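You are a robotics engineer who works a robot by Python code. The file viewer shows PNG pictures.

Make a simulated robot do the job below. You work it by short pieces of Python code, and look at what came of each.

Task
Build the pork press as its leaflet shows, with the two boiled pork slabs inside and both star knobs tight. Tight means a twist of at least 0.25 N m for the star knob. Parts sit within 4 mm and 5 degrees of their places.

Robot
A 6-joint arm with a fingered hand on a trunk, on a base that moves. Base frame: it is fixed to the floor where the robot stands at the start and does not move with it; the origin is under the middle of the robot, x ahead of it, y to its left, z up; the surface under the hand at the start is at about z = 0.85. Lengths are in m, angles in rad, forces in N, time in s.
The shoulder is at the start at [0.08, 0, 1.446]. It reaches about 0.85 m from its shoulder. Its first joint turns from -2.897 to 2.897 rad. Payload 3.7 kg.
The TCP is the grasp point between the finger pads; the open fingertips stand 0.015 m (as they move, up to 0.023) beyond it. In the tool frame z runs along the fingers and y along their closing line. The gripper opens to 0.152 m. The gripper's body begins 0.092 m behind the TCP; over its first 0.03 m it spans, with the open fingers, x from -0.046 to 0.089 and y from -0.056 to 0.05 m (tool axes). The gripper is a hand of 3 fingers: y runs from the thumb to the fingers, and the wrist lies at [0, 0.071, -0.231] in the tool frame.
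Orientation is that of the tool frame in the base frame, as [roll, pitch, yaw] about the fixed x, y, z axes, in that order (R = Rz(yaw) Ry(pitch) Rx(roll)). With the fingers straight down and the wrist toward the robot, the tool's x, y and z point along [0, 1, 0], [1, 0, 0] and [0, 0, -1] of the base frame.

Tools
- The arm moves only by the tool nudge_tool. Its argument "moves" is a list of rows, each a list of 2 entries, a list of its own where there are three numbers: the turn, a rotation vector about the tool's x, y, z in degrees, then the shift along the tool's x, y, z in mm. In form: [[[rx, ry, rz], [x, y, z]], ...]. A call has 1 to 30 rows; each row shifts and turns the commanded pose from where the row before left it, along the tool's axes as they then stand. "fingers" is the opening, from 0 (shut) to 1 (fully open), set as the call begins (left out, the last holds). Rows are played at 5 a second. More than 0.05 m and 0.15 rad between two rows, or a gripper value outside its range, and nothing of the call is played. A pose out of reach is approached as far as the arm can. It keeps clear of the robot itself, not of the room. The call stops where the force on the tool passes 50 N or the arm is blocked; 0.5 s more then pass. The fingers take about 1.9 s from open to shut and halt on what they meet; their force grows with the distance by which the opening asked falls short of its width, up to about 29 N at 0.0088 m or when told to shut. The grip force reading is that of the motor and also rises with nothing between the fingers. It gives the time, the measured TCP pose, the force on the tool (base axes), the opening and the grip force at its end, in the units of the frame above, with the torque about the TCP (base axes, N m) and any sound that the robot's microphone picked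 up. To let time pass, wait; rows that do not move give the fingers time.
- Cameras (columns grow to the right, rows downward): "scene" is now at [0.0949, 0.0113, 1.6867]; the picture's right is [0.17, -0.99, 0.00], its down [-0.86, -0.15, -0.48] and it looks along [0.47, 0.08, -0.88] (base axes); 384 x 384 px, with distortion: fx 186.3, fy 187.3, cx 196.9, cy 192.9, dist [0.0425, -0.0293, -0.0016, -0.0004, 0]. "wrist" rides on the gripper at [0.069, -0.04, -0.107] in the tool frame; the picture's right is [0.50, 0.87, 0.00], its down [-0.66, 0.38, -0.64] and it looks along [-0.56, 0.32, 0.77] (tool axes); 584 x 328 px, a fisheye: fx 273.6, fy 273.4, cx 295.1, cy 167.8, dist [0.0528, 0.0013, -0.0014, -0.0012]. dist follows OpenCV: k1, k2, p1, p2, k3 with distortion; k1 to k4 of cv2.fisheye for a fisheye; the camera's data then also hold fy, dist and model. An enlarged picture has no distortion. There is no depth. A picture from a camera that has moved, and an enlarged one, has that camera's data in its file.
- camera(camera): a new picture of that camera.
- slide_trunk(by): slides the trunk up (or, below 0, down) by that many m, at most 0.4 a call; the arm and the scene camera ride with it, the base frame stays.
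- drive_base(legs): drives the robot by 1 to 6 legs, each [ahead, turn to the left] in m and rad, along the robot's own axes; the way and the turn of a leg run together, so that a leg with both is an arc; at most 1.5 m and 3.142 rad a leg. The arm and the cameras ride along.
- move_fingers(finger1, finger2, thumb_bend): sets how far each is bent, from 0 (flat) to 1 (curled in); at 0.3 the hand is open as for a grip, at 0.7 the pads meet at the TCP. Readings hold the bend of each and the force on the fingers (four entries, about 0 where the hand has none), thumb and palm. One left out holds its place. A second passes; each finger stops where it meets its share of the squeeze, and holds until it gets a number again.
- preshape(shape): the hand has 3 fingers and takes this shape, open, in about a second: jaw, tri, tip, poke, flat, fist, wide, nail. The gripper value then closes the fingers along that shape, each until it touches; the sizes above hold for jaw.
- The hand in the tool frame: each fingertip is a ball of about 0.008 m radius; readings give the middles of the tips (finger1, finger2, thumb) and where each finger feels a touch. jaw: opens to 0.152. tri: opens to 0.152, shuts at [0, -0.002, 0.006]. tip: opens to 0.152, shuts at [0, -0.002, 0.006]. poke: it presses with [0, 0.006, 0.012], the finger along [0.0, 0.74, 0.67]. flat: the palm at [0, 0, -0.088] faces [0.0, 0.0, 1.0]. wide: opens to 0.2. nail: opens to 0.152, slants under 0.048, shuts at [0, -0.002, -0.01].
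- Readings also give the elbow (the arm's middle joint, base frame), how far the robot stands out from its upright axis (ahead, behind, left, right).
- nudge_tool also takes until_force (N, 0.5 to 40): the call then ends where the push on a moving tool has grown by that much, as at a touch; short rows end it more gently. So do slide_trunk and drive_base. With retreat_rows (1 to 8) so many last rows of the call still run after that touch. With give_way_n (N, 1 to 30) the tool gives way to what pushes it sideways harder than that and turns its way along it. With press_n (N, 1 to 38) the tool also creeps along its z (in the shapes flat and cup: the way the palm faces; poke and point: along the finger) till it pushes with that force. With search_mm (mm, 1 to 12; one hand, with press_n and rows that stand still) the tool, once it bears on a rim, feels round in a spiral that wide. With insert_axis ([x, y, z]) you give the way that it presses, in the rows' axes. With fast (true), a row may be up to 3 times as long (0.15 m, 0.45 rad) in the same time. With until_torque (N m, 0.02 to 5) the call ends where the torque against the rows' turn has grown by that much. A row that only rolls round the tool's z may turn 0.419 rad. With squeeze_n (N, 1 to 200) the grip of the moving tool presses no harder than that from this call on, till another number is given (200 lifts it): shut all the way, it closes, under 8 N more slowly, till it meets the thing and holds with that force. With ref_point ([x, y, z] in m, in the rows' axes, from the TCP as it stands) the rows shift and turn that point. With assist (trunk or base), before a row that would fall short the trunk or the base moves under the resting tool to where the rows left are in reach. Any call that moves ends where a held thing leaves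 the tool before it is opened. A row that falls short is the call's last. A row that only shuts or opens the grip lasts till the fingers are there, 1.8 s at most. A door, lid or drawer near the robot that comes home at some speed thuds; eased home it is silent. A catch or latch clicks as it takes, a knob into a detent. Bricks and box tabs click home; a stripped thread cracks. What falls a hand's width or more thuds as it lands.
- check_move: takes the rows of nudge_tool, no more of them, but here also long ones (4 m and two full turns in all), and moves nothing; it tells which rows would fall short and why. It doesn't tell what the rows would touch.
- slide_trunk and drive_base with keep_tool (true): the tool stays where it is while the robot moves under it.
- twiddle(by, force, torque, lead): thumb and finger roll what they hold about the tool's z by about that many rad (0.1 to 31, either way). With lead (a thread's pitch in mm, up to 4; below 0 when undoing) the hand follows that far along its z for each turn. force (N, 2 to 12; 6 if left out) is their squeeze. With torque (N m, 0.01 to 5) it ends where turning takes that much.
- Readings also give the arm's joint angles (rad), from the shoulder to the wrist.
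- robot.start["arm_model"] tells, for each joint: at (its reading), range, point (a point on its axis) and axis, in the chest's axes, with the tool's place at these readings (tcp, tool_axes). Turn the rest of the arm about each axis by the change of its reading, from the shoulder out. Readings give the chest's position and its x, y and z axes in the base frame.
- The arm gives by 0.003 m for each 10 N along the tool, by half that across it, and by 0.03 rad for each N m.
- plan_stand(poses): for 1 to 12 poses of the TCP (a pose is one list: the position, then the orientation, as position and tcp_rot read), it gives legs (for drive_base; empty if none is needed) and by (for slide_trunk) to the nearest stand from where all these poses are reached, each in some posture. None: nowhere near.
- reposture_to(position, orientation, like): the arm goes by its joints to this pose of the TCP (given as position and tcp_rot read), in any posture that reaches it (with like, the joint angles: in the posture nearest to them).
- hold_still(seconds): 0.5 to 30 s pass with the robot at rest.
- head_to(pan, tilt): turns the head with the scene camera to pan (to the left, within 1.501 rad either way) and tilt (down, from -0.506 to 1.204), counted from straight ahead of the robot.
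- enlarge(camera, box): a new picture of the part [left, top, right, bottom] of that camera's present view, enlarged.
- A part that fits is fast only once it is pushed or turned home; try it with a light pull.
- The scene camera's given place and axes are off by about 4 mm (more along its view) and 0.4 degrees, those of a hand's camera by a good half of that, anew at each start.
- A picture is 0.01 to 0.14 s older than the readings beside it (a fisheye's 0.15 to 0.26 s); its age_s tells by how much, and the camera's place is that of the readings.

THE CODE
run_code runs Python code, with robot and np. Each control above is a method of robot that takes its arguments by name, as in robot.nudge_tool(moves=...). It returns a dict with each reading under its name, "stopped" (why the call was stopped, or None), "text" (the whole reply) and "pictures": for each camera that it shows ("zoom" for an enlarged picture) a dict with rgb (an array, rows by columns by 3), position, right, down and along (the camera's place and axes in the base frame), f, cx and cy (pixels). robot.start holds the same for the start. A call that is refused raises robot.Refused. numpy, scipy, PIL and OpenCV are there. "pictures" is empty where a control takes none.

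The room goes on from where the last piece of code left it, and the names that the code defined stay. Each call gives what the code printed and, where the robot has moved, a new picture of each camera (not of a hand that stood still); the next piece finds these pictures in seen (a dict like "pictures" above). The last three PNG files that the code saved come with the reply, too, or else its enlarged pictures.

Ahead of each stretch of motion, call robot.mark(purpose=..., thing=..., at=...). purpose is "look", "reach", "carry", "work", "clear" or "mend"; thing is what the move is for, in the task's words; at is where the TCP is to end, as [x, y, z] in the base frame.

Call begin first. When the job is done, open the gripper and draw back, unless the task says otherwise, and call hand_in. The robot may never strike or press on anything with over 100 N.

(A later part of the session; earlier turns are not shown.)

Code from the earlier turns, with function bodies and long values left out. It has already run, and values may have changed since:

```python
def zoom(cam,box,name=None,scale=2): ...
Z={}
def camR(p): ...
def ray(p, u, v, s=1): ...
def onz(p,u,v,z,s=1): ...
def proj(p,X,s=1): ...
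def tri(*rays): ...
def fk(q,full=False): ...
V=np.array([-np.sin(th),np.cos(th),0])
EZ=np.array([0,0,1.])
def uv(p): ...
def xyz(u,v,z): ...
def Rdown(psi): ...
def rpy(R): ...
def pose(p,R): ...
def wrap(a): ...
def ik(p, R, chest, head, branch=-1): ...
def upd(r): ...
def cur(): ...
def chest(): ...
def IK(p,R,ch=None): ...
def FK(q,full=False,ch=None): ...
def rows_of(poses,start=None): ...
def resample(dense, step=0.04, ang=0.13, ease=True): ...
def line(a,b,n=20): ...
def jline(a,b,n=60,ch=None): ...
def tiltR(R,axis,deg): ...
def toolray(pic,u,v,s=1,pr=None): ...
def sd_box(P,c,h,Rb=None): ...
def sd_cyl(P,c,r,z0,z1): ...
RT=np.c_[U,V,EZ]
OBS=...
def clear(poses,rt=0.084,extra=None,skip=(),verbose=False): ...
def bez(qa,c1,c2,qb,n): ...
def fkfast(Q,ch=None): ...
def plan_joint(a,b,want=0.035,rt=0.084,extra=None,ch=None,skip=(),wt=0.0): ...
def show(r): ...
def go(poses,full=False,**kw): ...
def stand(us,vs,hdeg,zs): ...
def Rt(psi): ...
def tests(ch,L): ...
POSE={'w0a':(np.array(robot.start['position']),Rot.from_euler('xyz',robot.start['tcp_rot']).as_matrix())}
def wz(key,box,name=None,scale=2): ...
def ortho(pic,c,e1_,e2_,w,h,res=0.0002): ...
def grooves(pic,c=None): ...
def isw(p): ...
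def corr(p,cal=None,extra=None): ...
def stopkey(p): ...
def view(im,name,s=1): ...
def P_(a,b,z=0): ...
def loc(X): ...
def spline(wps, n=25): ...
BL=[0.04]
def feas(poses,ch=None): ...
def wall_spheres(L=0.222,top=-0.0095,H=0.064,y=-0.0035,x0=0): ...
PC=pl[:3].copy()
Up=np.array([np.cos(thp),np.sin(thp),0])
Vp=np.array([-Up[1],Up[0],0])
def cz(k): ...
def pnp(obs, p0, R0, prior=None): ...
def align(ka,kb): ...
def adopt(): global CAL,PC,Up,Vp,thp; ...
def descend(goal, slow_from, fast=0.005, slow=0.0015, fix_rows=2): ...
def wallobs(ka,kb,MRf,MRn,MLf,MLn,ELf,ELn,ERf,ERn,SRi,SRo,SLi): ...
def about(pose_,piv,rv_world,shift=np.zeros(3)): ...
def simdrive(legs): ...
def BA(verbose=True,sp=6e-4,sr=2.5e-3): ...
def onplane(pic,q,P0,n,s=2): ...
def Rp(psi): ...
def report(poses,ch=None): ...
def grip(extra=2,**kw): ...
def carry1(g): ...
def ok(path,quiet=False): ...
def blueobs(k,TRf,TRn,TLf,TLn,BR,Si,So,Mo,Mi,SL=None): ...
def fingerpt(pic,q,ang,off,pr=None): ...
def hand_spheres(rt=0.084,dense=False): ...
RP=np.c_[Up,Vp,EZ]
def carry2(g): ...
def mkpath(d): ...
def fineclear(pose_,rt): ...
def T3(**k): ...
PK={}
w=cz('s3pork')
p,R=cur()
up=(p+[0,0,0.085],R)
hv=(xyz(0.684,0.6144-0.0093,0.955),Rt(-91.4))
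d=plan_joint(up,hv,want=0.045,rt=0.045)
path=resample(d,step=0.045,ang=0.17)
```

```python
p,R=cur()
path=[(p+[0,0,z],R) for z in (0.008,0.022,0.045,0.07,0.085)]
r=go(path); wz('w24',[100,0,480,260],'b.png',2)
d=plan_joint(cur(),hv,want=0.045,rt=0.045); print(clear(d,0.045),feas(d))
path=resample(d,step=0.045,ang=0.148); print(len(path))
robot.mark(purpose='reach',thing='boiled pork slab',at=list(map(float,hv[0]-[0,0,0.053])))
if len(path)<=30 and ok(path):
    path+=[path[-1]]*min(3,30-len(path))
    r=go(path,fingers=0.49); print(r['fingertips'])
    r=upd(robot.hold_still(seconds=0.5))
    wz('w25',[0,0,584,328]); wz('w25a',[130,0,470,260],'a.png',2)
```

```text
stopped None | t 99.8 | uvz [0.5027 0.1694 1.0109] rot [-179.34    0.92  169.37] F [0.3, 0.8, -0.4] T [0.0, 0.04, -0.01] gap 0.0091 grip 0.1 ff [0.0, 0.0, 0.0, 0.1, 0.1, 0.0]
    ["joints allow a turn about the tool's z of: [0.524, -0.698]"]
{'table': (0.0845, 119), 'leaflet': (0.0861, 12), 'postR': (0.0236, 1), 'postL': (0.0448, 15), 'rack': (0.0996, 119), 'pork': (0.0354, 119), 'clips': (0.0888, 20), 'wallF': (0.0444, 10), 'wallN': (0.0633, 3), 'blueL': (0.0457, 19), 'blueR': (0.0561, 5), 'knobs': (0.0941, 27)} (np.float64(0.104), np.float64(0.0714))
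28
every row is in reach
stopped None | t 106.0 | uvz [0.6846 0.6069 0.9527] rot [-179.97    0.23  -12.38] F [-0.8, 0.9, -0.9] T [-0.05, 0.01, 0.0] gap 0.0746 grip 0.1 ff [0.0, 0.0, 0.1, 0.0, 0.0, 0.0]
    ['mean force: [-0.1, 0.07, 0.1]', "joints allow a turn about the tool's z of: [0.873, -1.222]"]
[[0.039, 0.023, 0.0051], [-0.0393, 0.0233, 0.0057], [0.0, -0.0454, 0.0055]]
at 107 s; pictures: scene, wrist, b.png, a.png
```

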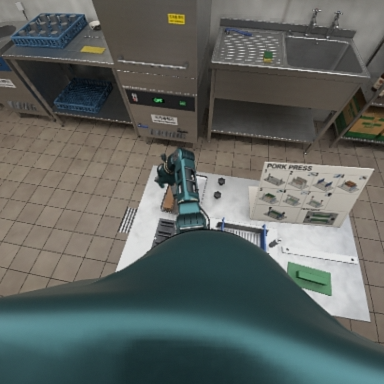

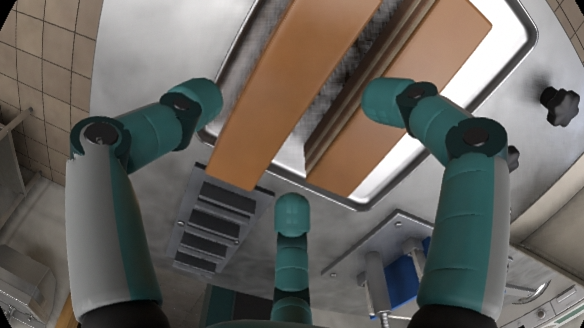

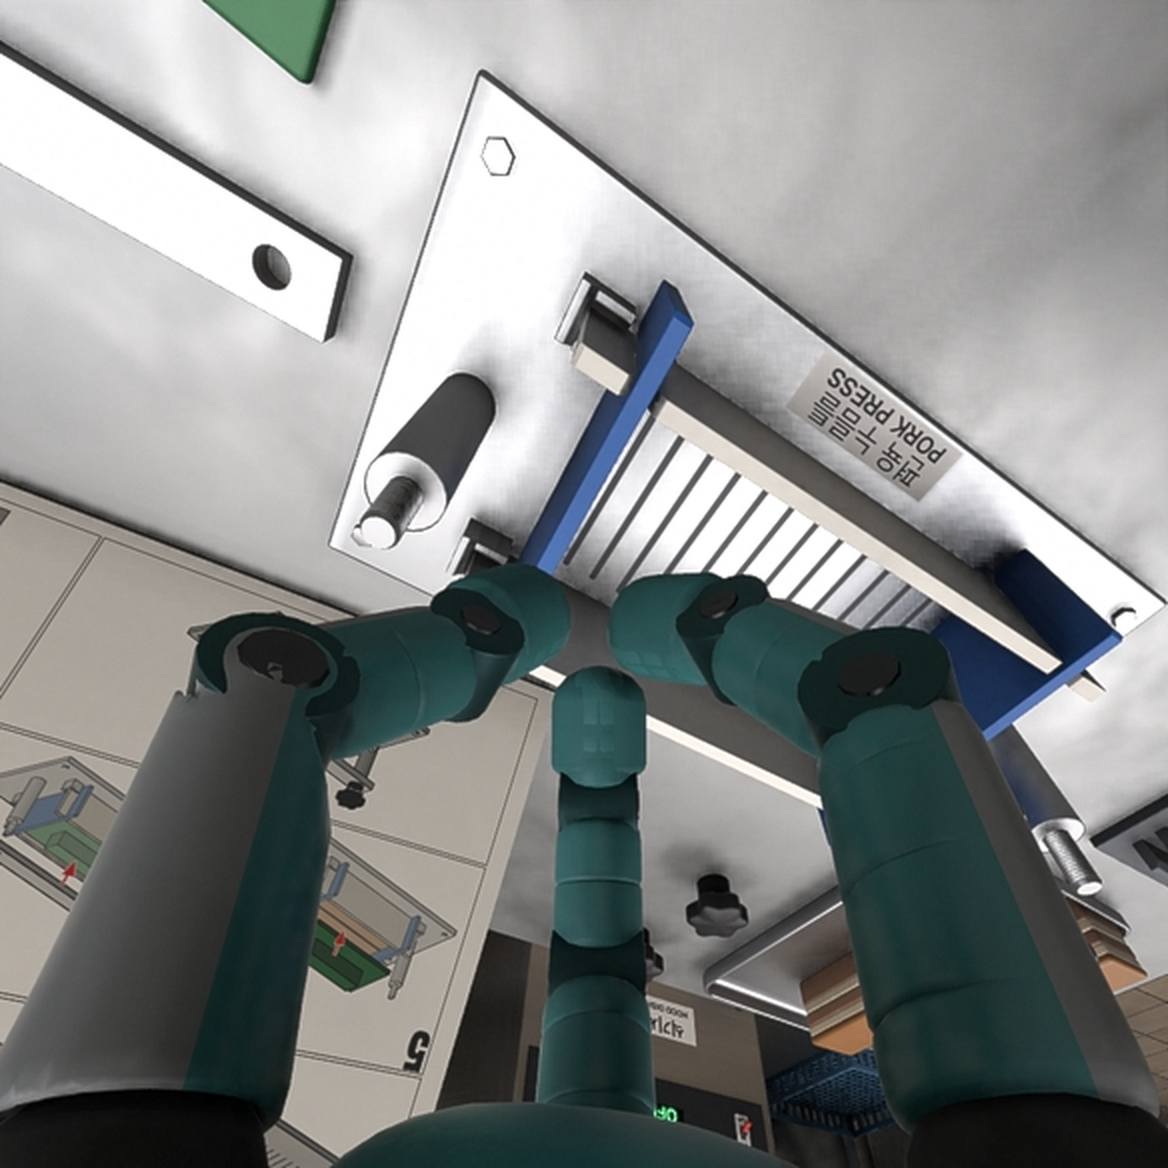

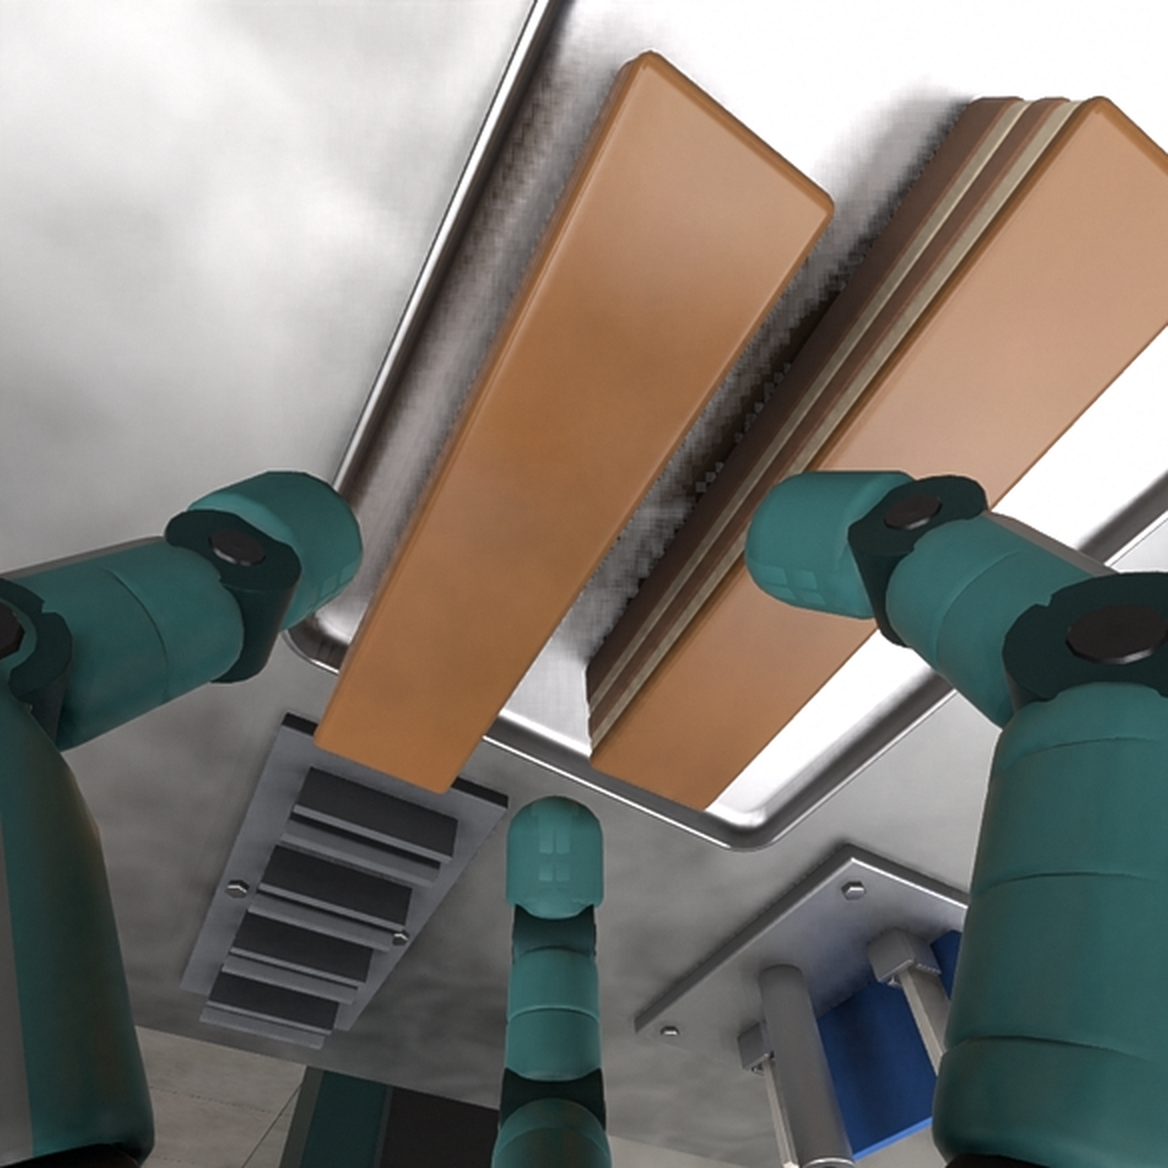

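```python
print('blue',loc(T3(w24=(673,316),w23a=(782,274))[0]),loc(T3(w24=(691,327),w23a=(818,297))[0]),'ear',loc(T3(w24=(581,343),w23a=(579,318))[0]),loc(T3(w24=(573,362),w23a=(564,358))[0]))
w=cz('w25a')
print('tri NL',[ (uv(x),e) for x,e in [T3(w25a=(312,745),s3pork=(98,650),s2pork=(117,383)),T3(w25a=(837,208),s3pork=(333,256),s2pork=(525,249))]])
for z in (0.902,0.904):
    Q=np.array([uv(onz(w,*q,z,2)) for q in [(312,745),(446,796),(648,47),(837,208)]]); ax=(Q[2]+Q[3]-Q[0]-Q[1])/2
    print(Q.mean(0),'len',np.linalg.norm(ax),'dir',np.degrees(np.arctan2(ax[1],ax[0])),'wid',np.linalg.norm(Q[0]-Q[1]),np.linalg.norm(Q[2]-Q[3]))
print('p2',[uv(onz(w,*q,0.903,2)) for q in [(591,764),(704,810),(1098,93)]],'bottom',uv(onplane(w,(975,99),xyz(0,0.565,0),V)))
Z['s4box']=zoom('scene',[214,200,290,276],'a.png',3)
```

```text
blue [-67.3422 -94.4181  65.7818] [-67.5521 -89.0893  65.5638] ear [ -47.7912 -111.3373   54.675 ] [ -43.2772 -111.0638   58.206 ]
tri NL [(array([0.602 , 0.6369, 0.9043]), array([1. , 1.6, 1.4])), (array([0.7663, 0.5924, 0.904 ]), array([0.3, 0.9, 0.8]))]
[0.6832 0.6146 0.902 ] len 0.168604092696788 dir -1.6807173047154806 wid 0.04165075904005395 0.04038810096419374
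[0.6841 0.6149 0.904 ] len 0.16645728652062597 dir -1.6807173047155088 wid 0.041120427271003714 0.039873846397732504
p2 [array([0.6316, 0.5646, 0.903 ]), array([0.6314, 0.5245, 0.903 ]), array([0.798 , 0.5657, 0.903 ])] bottom [0.7981 0.565  0.8557]
at 107 s; pictures: a.png
```

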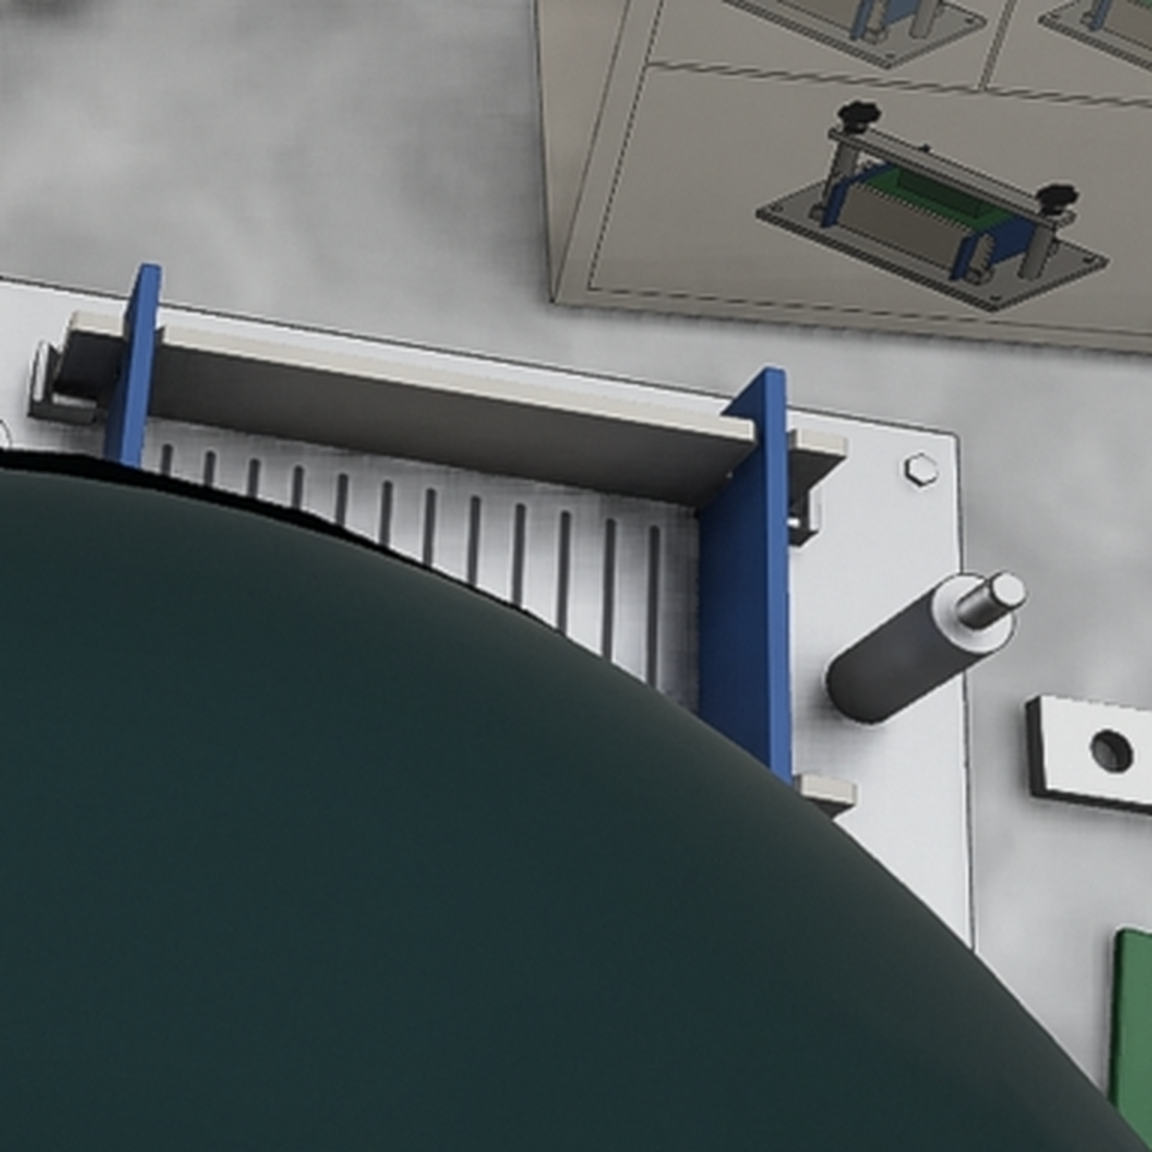

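```python
def slab_spheres(top=-0.0015,y=-0.010):
    return np.array([[x,y+s*0.017,z,0.003] for x in np.linspace(-0.08,0.08,13) for s in (-1,0,1) for z in (top+0.003,top+0.024,top+0.045)])
g=(xyz(0.684,0.6148,0.903)+Rt(-91.6)@[0,0.0093,0],Rt(-91.6))
hv=(P_(0.022-0.010,0,0.0465+0.072),Rp(180))
def carry3(g,hv): return spline([g,(g[0]+[0,0,0.10],g[1]),(xyz(0.625,0.42,1.012),Rp(-140)),(hv[0]+Up*0.02+[0,0,0.03],Rp(-176)),hv])
BL[0]=0.04
d=carry3(g,hv); cl=clear(d[30:],0.037,slab_spheres(),skip=('pork',)); print(cl,feas(d))
def mkpath(d,step=0.03):
    path=resample(d[:25],step=0.015,ease=False)+resample(d[24:],step=step,ang=0.11); return path+[path[-1]]*3
print(len(mkpath(d)))
if ok([g]+mkpath(d)) and cl['postL'][0]>0.012:
    r=go(resample(spline([cur(),(g[0]+[0,0,0.025],g[1]),g]),step=0.015))
    r=grip(extra=3,squeeze_n=18)
    GB=cur(); wz('w26a',[130,0,500,260],'a.png',2)
```

```text
{'table': (0.0765, 0), 'leaflet': (0.0569, 83), 'postR': (0.0437, 142), 'postL': (0.0202, 84), 'rack': (0.0664, 0), 'clips': (0.0527, 142), 'wallF': (0.01, 142), 'wallN': (0.0492, 142), 'blueL': (0.0106, 142), 'blueR': (0.0106, 142), 'knobs': (0.0795, 49)} (np.float64(0.403), np.float64(0.0421))
24
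every row is in reach
stopped None | t 108.0 | uvz [0.6847 0.6045 0.9035] rot [-179.91    0.17  -12.32] F [-0.6, -0.3, -0.1] T [-0.01, 0.0, -0.02] gap 0.0746 grip 0.1 ff [0.0, 0.0, 0.1, 0.1, 0.0, 0.0]
    ["joints allow a turn about the tool's z of: [0.873, -0.698]"]
stopped None | t 109.3 | uvz [0.6844 0.6044 0.9033] rot [-179.91    0.17  -12.32] F [-1.4, -0.7, 0.4] T [0.0, 0.06, 0.04] gap 0.0566 grip 0.1 ff [0.1, 1.5, 0.0, 0.0, 0.6, 0.0]
    ['mean force: [-0.09, 0.01, -0.05]', 'touch: [-, [-0.03, 0.0106, 0.0071], [0.0, -0.0328, 0.0069]]', "joints allow a turn about the tool's z of: [0.873, -0.698]"]
stopped None | t 110.4 | uvz [0.6844 0.6042 0.9039] rot [-179.91    0.17  -12.32] F [-0.4, 0.1, -0.8] T [-0.04, 0.03, 0.01] gap 0.0507 grip 17.9 ff [7.7, 11.7, 0.0, 0.0, 18.9, 0.0]
    ['mean force: [-0.83, -0.56, 0.03]', 'touch: [[0.0214, 0.0066, 0.0041], [-0.0209, 0.0077, 0.0059], [0.0001, -0.0328, 0.0058]]', "joints allow a turn about the tool's z of: [0.873, -0.698]"]
[[0.0219, 0.0123, 0.0028], [-0.0213, 0.0115, 0.004], [-0.0006, -0.0385, 0.0064]]
at 110 s; pictures: scene, wrist, a.png
```

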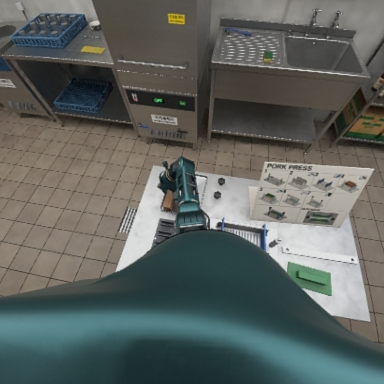

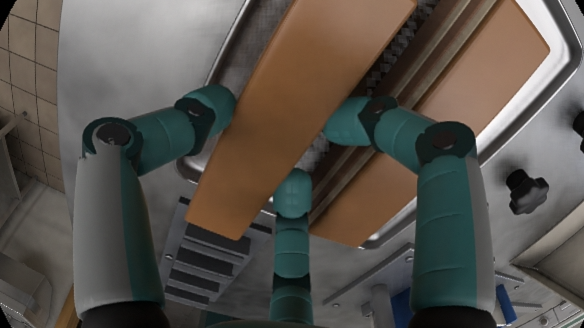

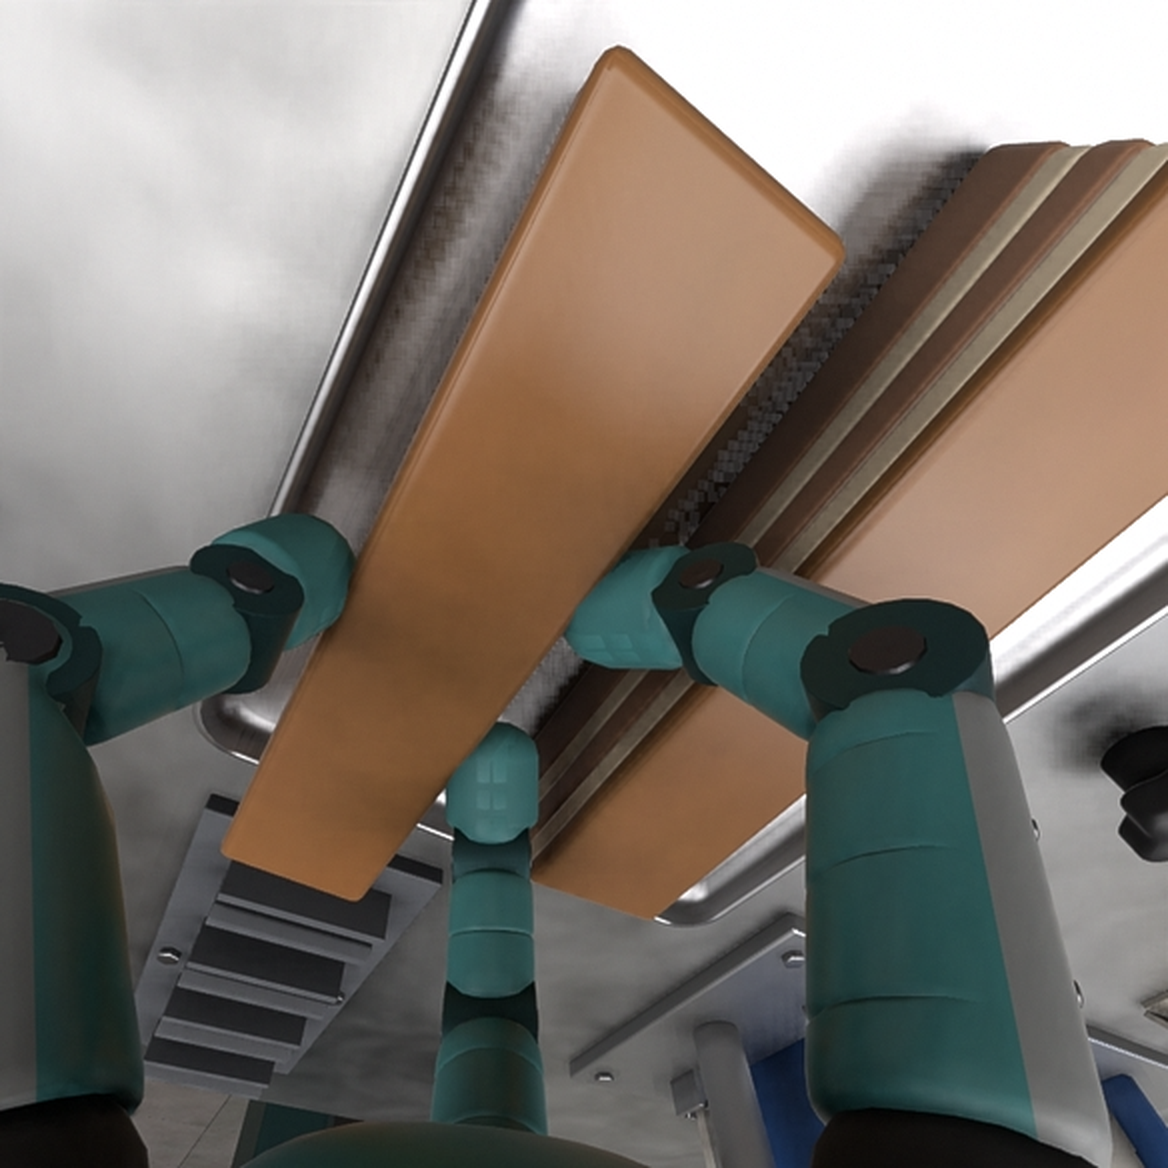

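```python
p,R=cur()
robot.mark(purpose='carry',thing='boiled pork slab',at=list(map(float,hv[0]-[0,0,0.037])))
path=[(p+[0,0,z],R) for z in (0.003,0.009,0.017,0.022,0.022,0.022)]
r=go(path); print(r['fingertips'])
wz('w27a',[130,0,500,260],'a.png',2)
```

```text
stopped None | t 112.1 | uvz [0.6839 0.6042 0.9268] rot [179.97   0.17 -12.32] F [-0.6, 0.1, -3.7] T [-0.04, -0.04, 0.01] gap 0.0505 grip 17.3 ff [7.4, 11.7, 0.1, 0.1, 19.1, 0.1]
    ['mean force: [-0.02, 0.02, -3.59]', 'touch: [[0.0217, 0.007, 0.0046], [-0.021, 0.0078, 0.0051], [0.0, -0.0328, 0.0052]]', "joints allow a turn about the tool's z of: [0.873, -0.873]"]
[[0.0215, 0.0133, 0.0028], [-0.0213, 0.0115, 0.004], [-0.0006, -0.0385, 0.0064]]
at 112 s; pictures: scene, wrist, a.png
```

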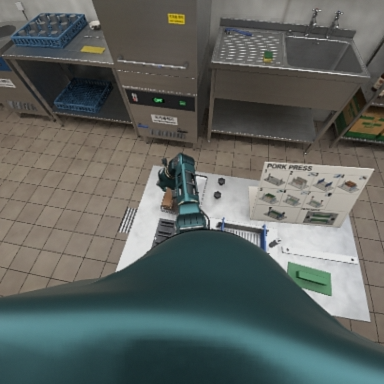

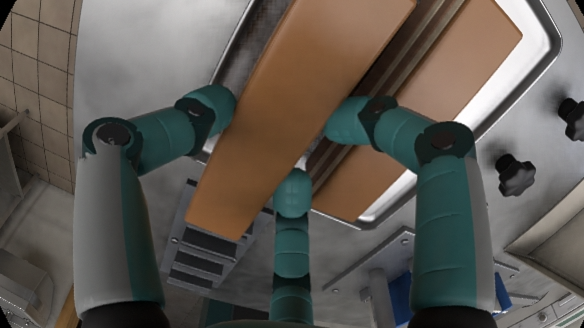

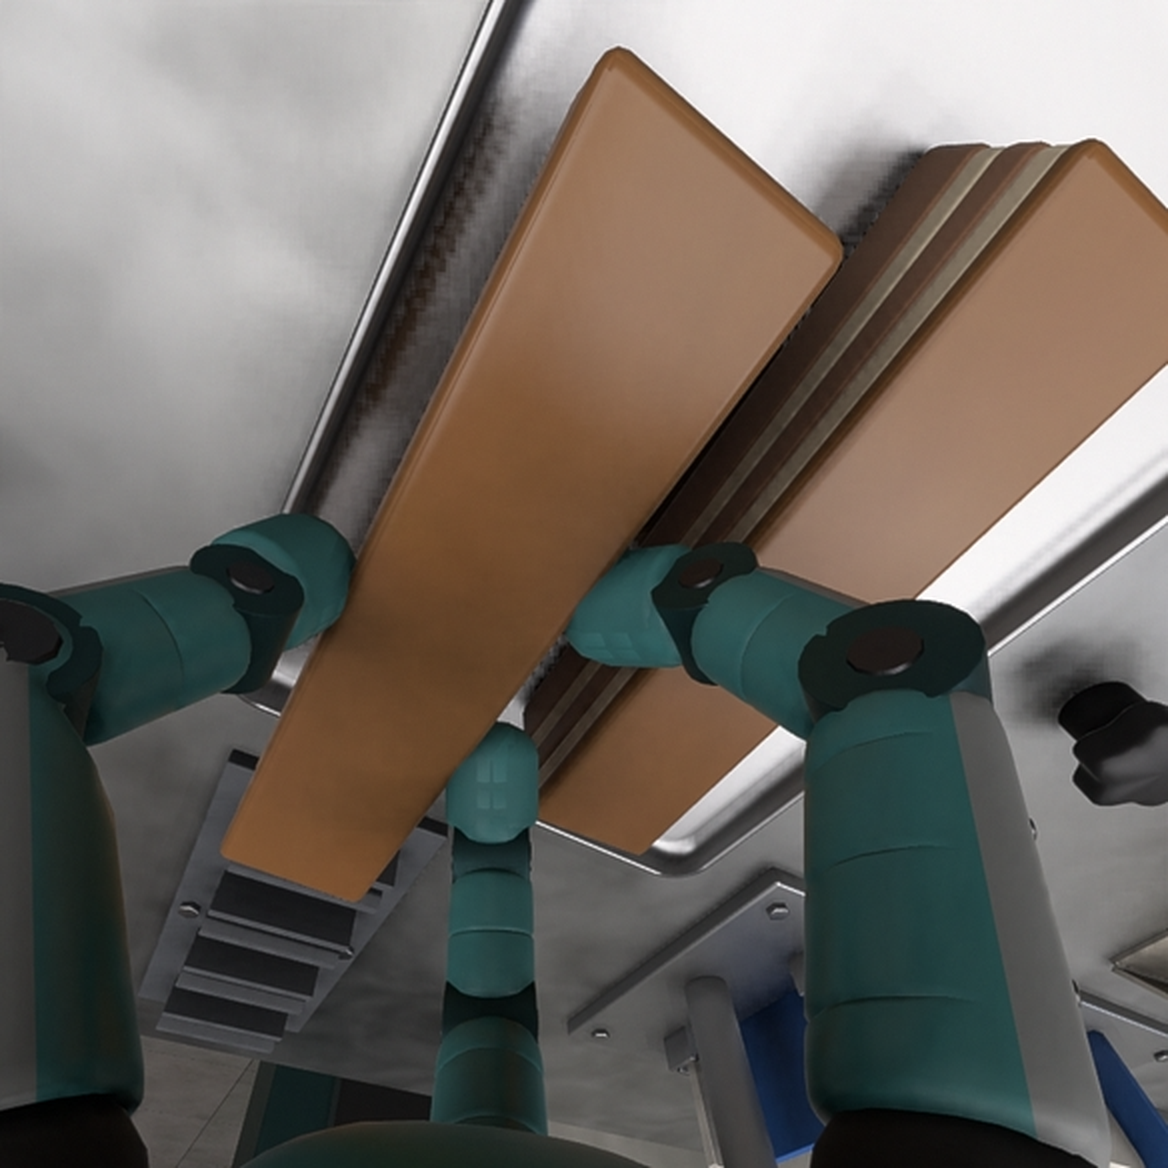

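```python
def inhand(k,qs,z):
    w=cz(k); p,R=POSE[k]; Q=np.array([R.T@(onz(w,*q,z,2)-p) for q in qs]); ax=(Q[2]+Q[3]-Q[0]-Q[1])/2
    print('in hand',Q.mean(0)*1000,'len',np.linalg.norm(ax),'yaw',np.degrees(np.arctan2(ax[1],ax[0])),'wid',np.linalg.norm(Q[0]-Q[1]),np.linalg.norm(Q[2]-Q[3])); return Q
Q1=inhand('w26a',[(218,853),(359,905),(615,38),(850,246)],0.904)
c1=Q1.mean(0); ax=(Q1[2]+Q1[3]-Q1[0]-Q1[1]); yw=np.degrees(np.arctan2(ax[1],ax[0]))
Rh=Rp(180+yw)
hv=(P_(0.022,0,0)-Rh@[c1[0],c1[1],0]+EZ*(0.0475+0.070),Rh)
a=cur()
d=spline([a,(a[0]+[0,0,0.078],a[1]),(xyz(0.625,0.42,1.012),Rp(-140)),(hv[0]+Up*0.02+[0,0,0.03],Rp(-176)),hv])
cl=clear(d[30:],0.037,slab_spheres(y=c1[1]),skip=('pork',)); print(cl,feas(d))
path=resample(d,step=0.026,ang=0.10); path+=[path[-1]]*3; print(len(path))
if ok(path) and cl['postL'][0]>0.012:
    r=go(path); print(r['fingertips'],loc(cur()[0]))
    wz('w28',[0,0,584,328],'b.png',2); wz('w28a',[130,0,500,260],'a.png',2)
```

```text
in hand [  0.367  -12.8532  -0.0806] len 0.16823562653161808 yaw -0.021435590806848696 wid 0.03982305529752328 0.037756049779917346
{'table': (0.077, 142), 'leaflet': (0.0563, 83), 'postR': (0.0441, 142), 'postL': (0.0209, 84), 'rack': (0.0686, 0), 'clips': (0.0518, 142), 'wallF': (0.0092, 142), 'wallN': (0.0489, 142), 'blueL': (0.0096, 142), 'blueR': (0.01, 142), 'knobs': (0.0797, 50)} (np.float64(0.4), np.float64(0.055))
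23
every row is in reach
stopped None | t 117.2 | uvz [0.5318 0.2532 0.9764] rot [-179.97   -0.17 -100.67] F [-0.1, -0.1, -3.4] T [0.0, 0.04, 0.01] gap 0.0513 grip 18.0 ff [7.5, 12.8, 0.1, 0.0, 20.5, 0.1]
    ['mean force: [0.18, 0.08, -3.62]', 'touch: [[0.0215, 0.0071, 0.0031], [-0.0215, 0.0063, 0.0059], [-0.0001, -0.033, 0.0064]]', "joints allow a turn about the tool's z of: [0.349, -1.047]"]
[[0.0215, 0.0133, 0.0028], [-0.0212, 0.0121, 0.0044], [-0.0006, -0.0385, 0.0064]] [ 12.3823  -0.7757 115.3837]
at 117 s; pictures: scene, wrist, b.png, a.png
```

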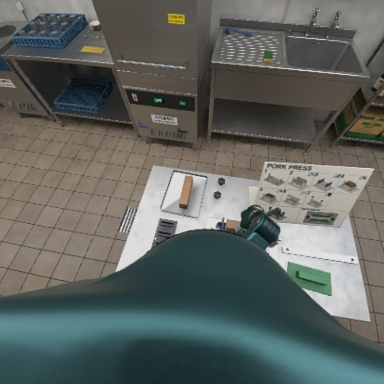

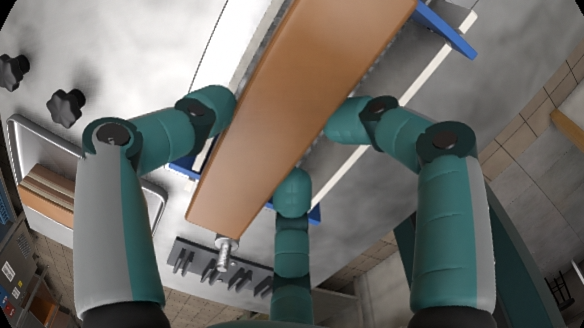

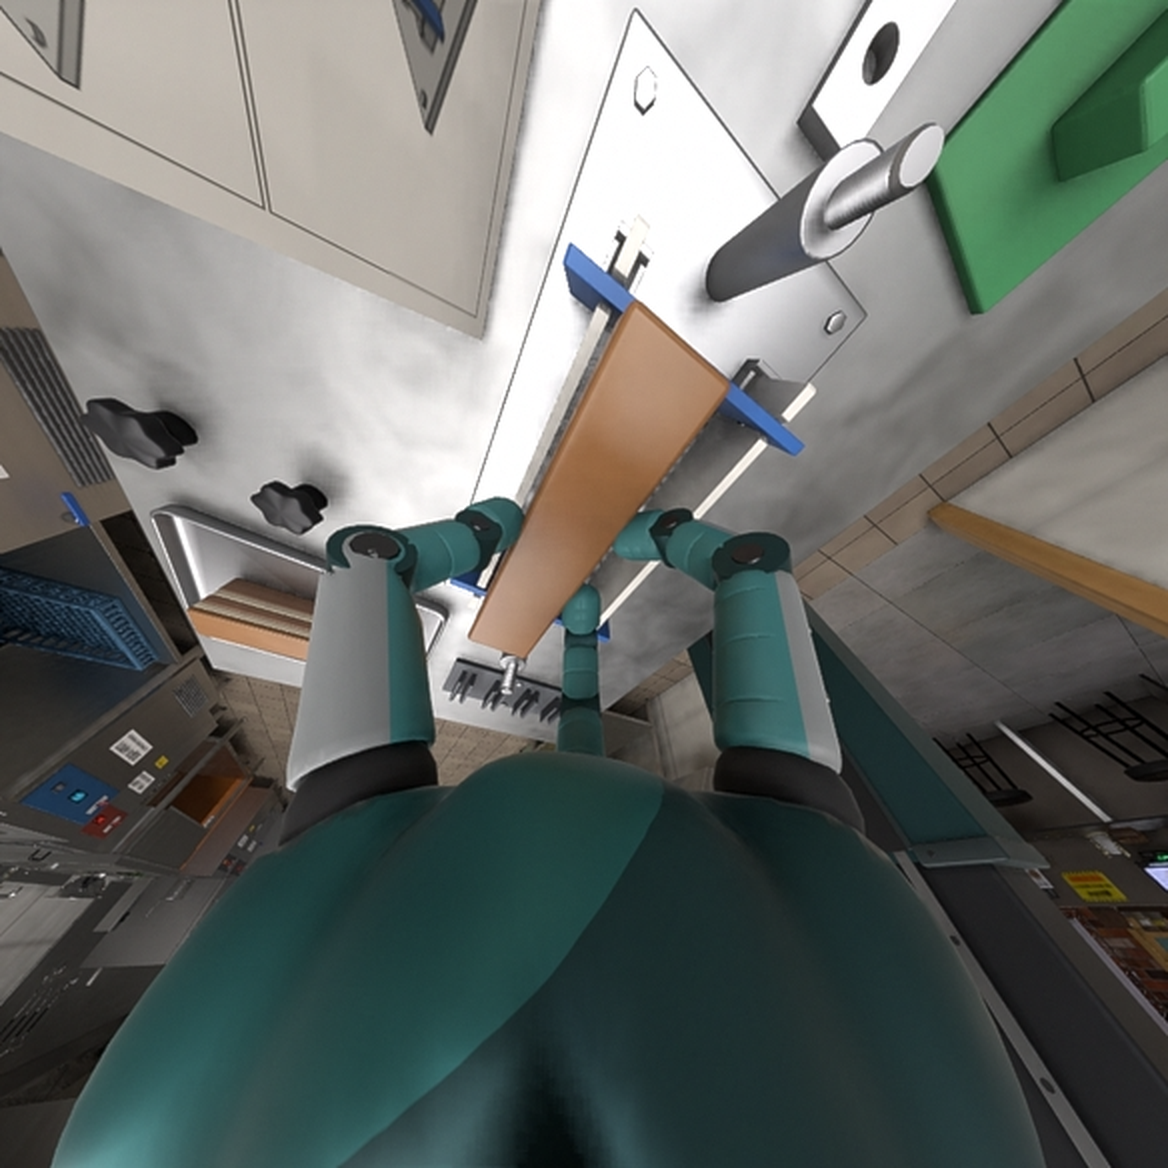

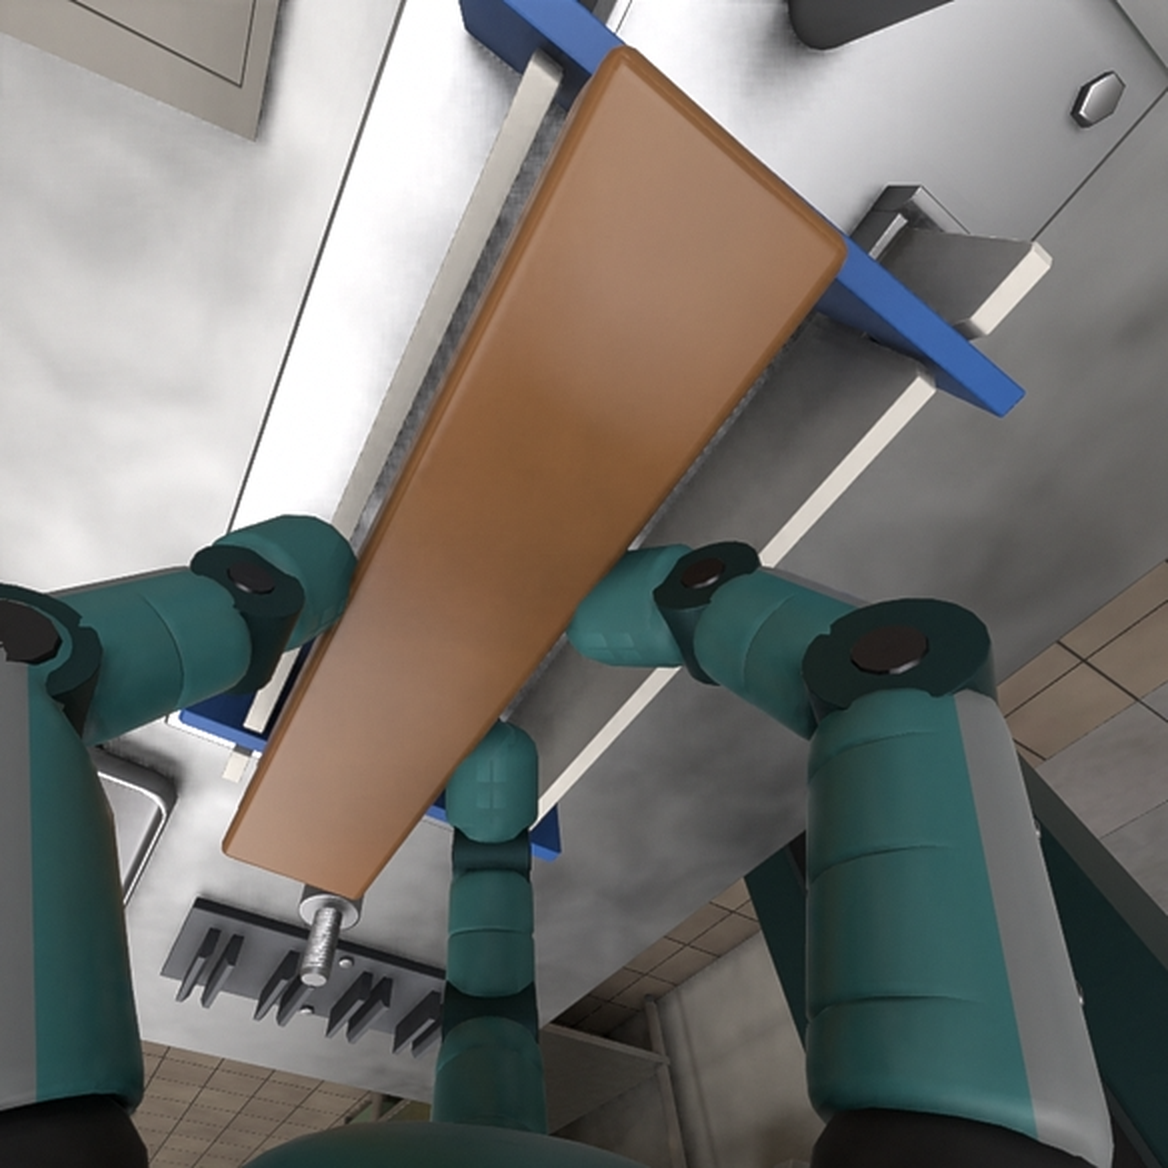

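```python
w=cz('w28a'); p,R=cur()
print('slab',[loc(onz(w,*q,p[2]+0.0001,2)).round(1) for q in [(219,852),(360,904),(620,39),(853,246)]])
print('far wall',[loc(onz(w,*q,PC[2]+0.064,2)).round(1) for q in [(534,54),(560,74),(243,727),(261,733)]])
print('near wall',[loc(onz(w,*q,PC[2]+0.064,2)).round(1) for q in [(920,377),(934,392),(538,800),(538,823)]])
print('blue R',[loc(onz(w,*q,PC[2]+0.064,2)).round(1) for q in [(1003,416),(1024,395)]],'blue L',[loc(onz(w,*q,PC[2]+0.064,2)).round(1) for q in [(186,712),(179,722),(556,860)]])
print('stud',loc(onz(w,314,979,PC[2]+0.1105,2)))
```

```text
slab [array([ 44.2,  80.5, 115.5]), array([  4.7,  83.5, 115.5]), array([ 42.9, -85.4, 115.5]), array([  5. , -85.6, 115.5])]
far wall [array([ 51.7, -85.3,  64. ]), array([ 46.5, -85.5,  64. ]), array([51.8, 87.3, 64. ]), array([46.1, 86.9, 64. ])]
near wall [array([-47.5, -85.7,  64. ]), array([-52.7, -85.3,  64. ]), array([-46.8,  68.7,  64. ]), array([-53.2,  78.9,  64. ])]
blue R [array([-70.5, -89.9,  64. ]), array([-70.5, -94.9,  64. ])] blue L [array([68.8, 90.1, 64. ]), array([69.8, 95.4, 64. ]), array([-70.5,  93.3,  64. ])]
stud [ -0.3143 137.3178 110.5   ]
at 117 s; pictures: none, as the robot has not moved
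```

```python
p,R=cur()
goal=(p+Up*(-0.0022)+Vp*0.0018,R); goal[0][2]=0.942
path=descend(goal,0.955,fast=0.0045,slow=0.0025,fix_rows=1); path+=[path[-1]]*2
r=go(path,until_force=3.5); print(loc(cur()[0]))
wz('w29a',[130,0,500,260],'a.png',2)
```

```text
stopped None | t 120.3 | uvz [0.527  0.2549 0.944 ] rot [-179.97   -0.17 -100.67] F [0.3, 0.3, -3.0] T [-0.01, 0.02, -0.01] gap 0.051 grip 17.8 ff [7.7, 12.9, 0.0, 0.0, 20.6, 0.1]
    ['mean force: [0.06, 0.08, -3.37]', 'touch: [[0.0225, 0.0069, 0.0031], [-0.0214, 0.007, 0.006], [-0.0002, -0.0329, 0.0064]]', "joints allow a turn about the tool's z of: [0.349, -1.222]"]
[ 7.5884  0.8458 82.9837]
at 120 s; pictures: scene, wrist, a.png
```

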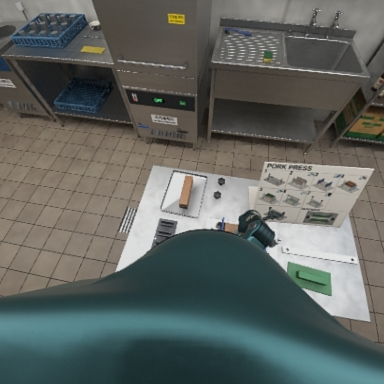

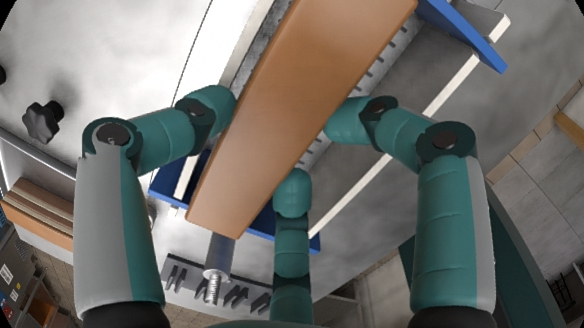

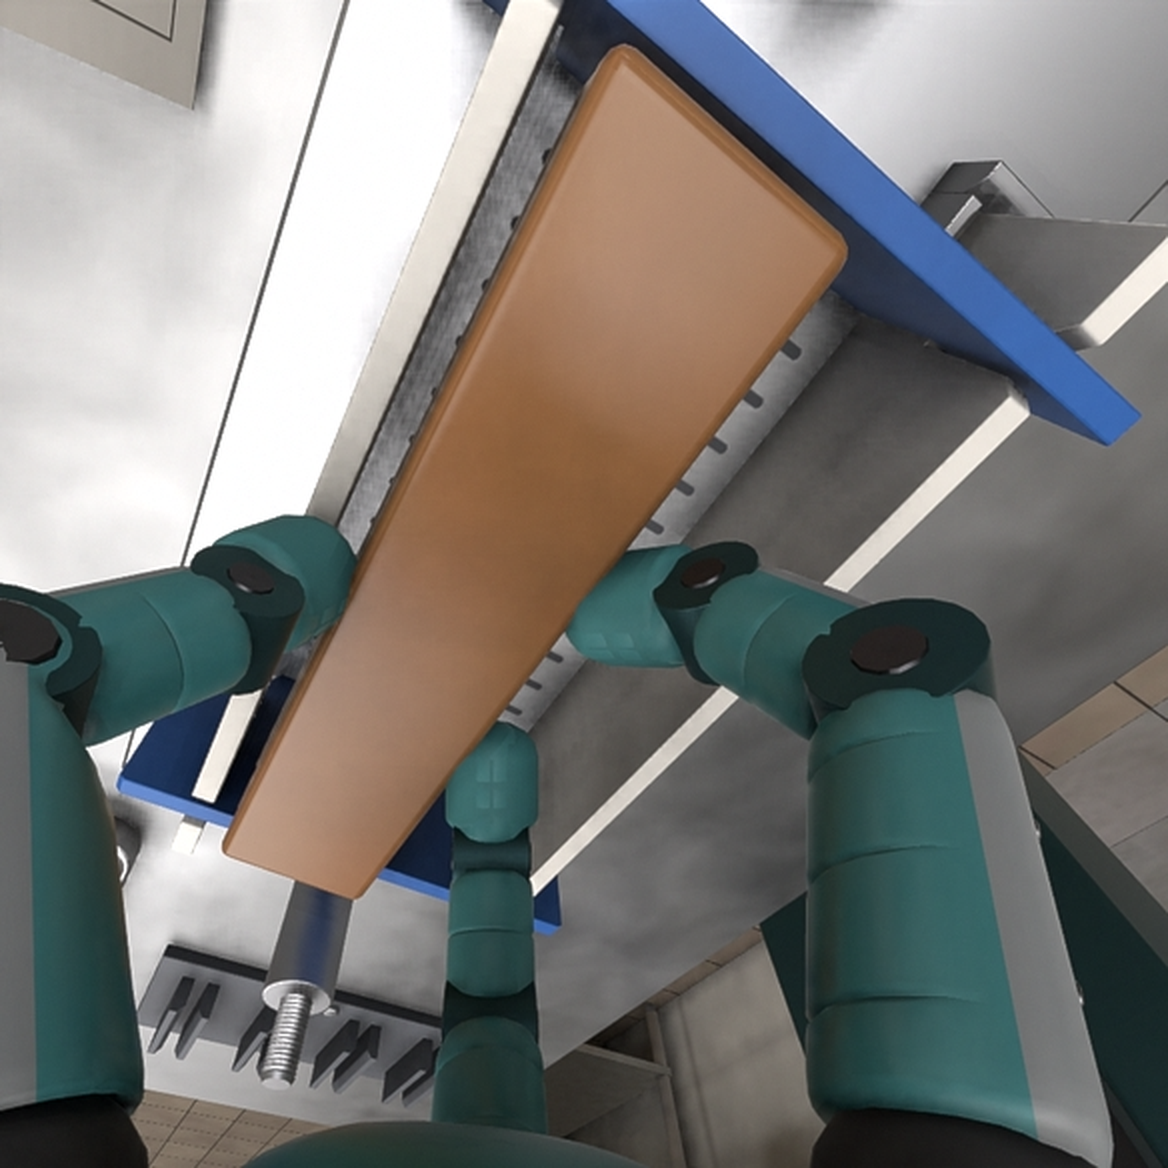

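```python
w=cz('w29a'); p,R=cur()
S_=np.array([loc(onz(w,*q,p[2]+0.0001,2)) for q in [(219,852),(360,904),(620,39),(853,246)]]); print('slab',S_.round(1))
F_=np.array([loc(onz(w,*q,PC[2]+0.064,2)) for q in [(556,5),(213,804)]]); print('far wall inner',F_.round(1))
print('blue R',[loc(onz(w,*q,PC[2]+0.064,2)).round(1) for q in [(1108,446),(620,10)]],'blue L',[loc(onz(w,*q,PC[2]+0.064,2)).round(1) for q in [(123,779),(448,887)]])
da=F_[:,0].mean()-3.5-(S_[:,0].mean()+20); print(da)
goal=(p+Up*min(da,3)/1000*0.8-EZ*0.003,R)
r=go([goal]*3,until_force=3.5); print(loc(cur()[0]))
wz('w29a',[130,0,500,260],'a.png',2)
```

```text
slab [[ 40.5  83.6  83.1]
 [  0.8  86.6  83.1]
 [ 39.3 -83.4  83.1]
 [  1.2 -83.6  83.1]]
far wall inner [[ 47.3 -84.9  64. ]
 [ 46.7  90.3  64. ]]
blue R [array([-71.6, -89.9,  64. ]), array([ 39.8, -88.7,  64. ])] blue L [array([70.3, 92.6, 64. ]), array([-27.9,  91.4,  64. ])]
3.07403336391085
stopped None | t 121.4 | uvz [0.5295 0.2554 0.9403] rot [-179.85   -0.17 -100.67] F [0.0, 0.5, -3.2] T [0.0, 0.02, 0.0] gap 0.051 grip 17.6 ff [7.9, 13.1, 0.0, 0.1, 21.9, 0.0]
    ['mean force: [0.15, -0.23, -2.65]', 'touch: [[0.0221, 0.0069, 0.0032], [-0.0206, 0.0075, 0.0055], [-0.0001, -0.0332, 0.0062]]', "joints allow a turn about the tool's z of: [0.349, -1.222]"]
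[10.0432  1.3192 79.2837]
at 121 s; pictures: scene, wrist, a.png
```

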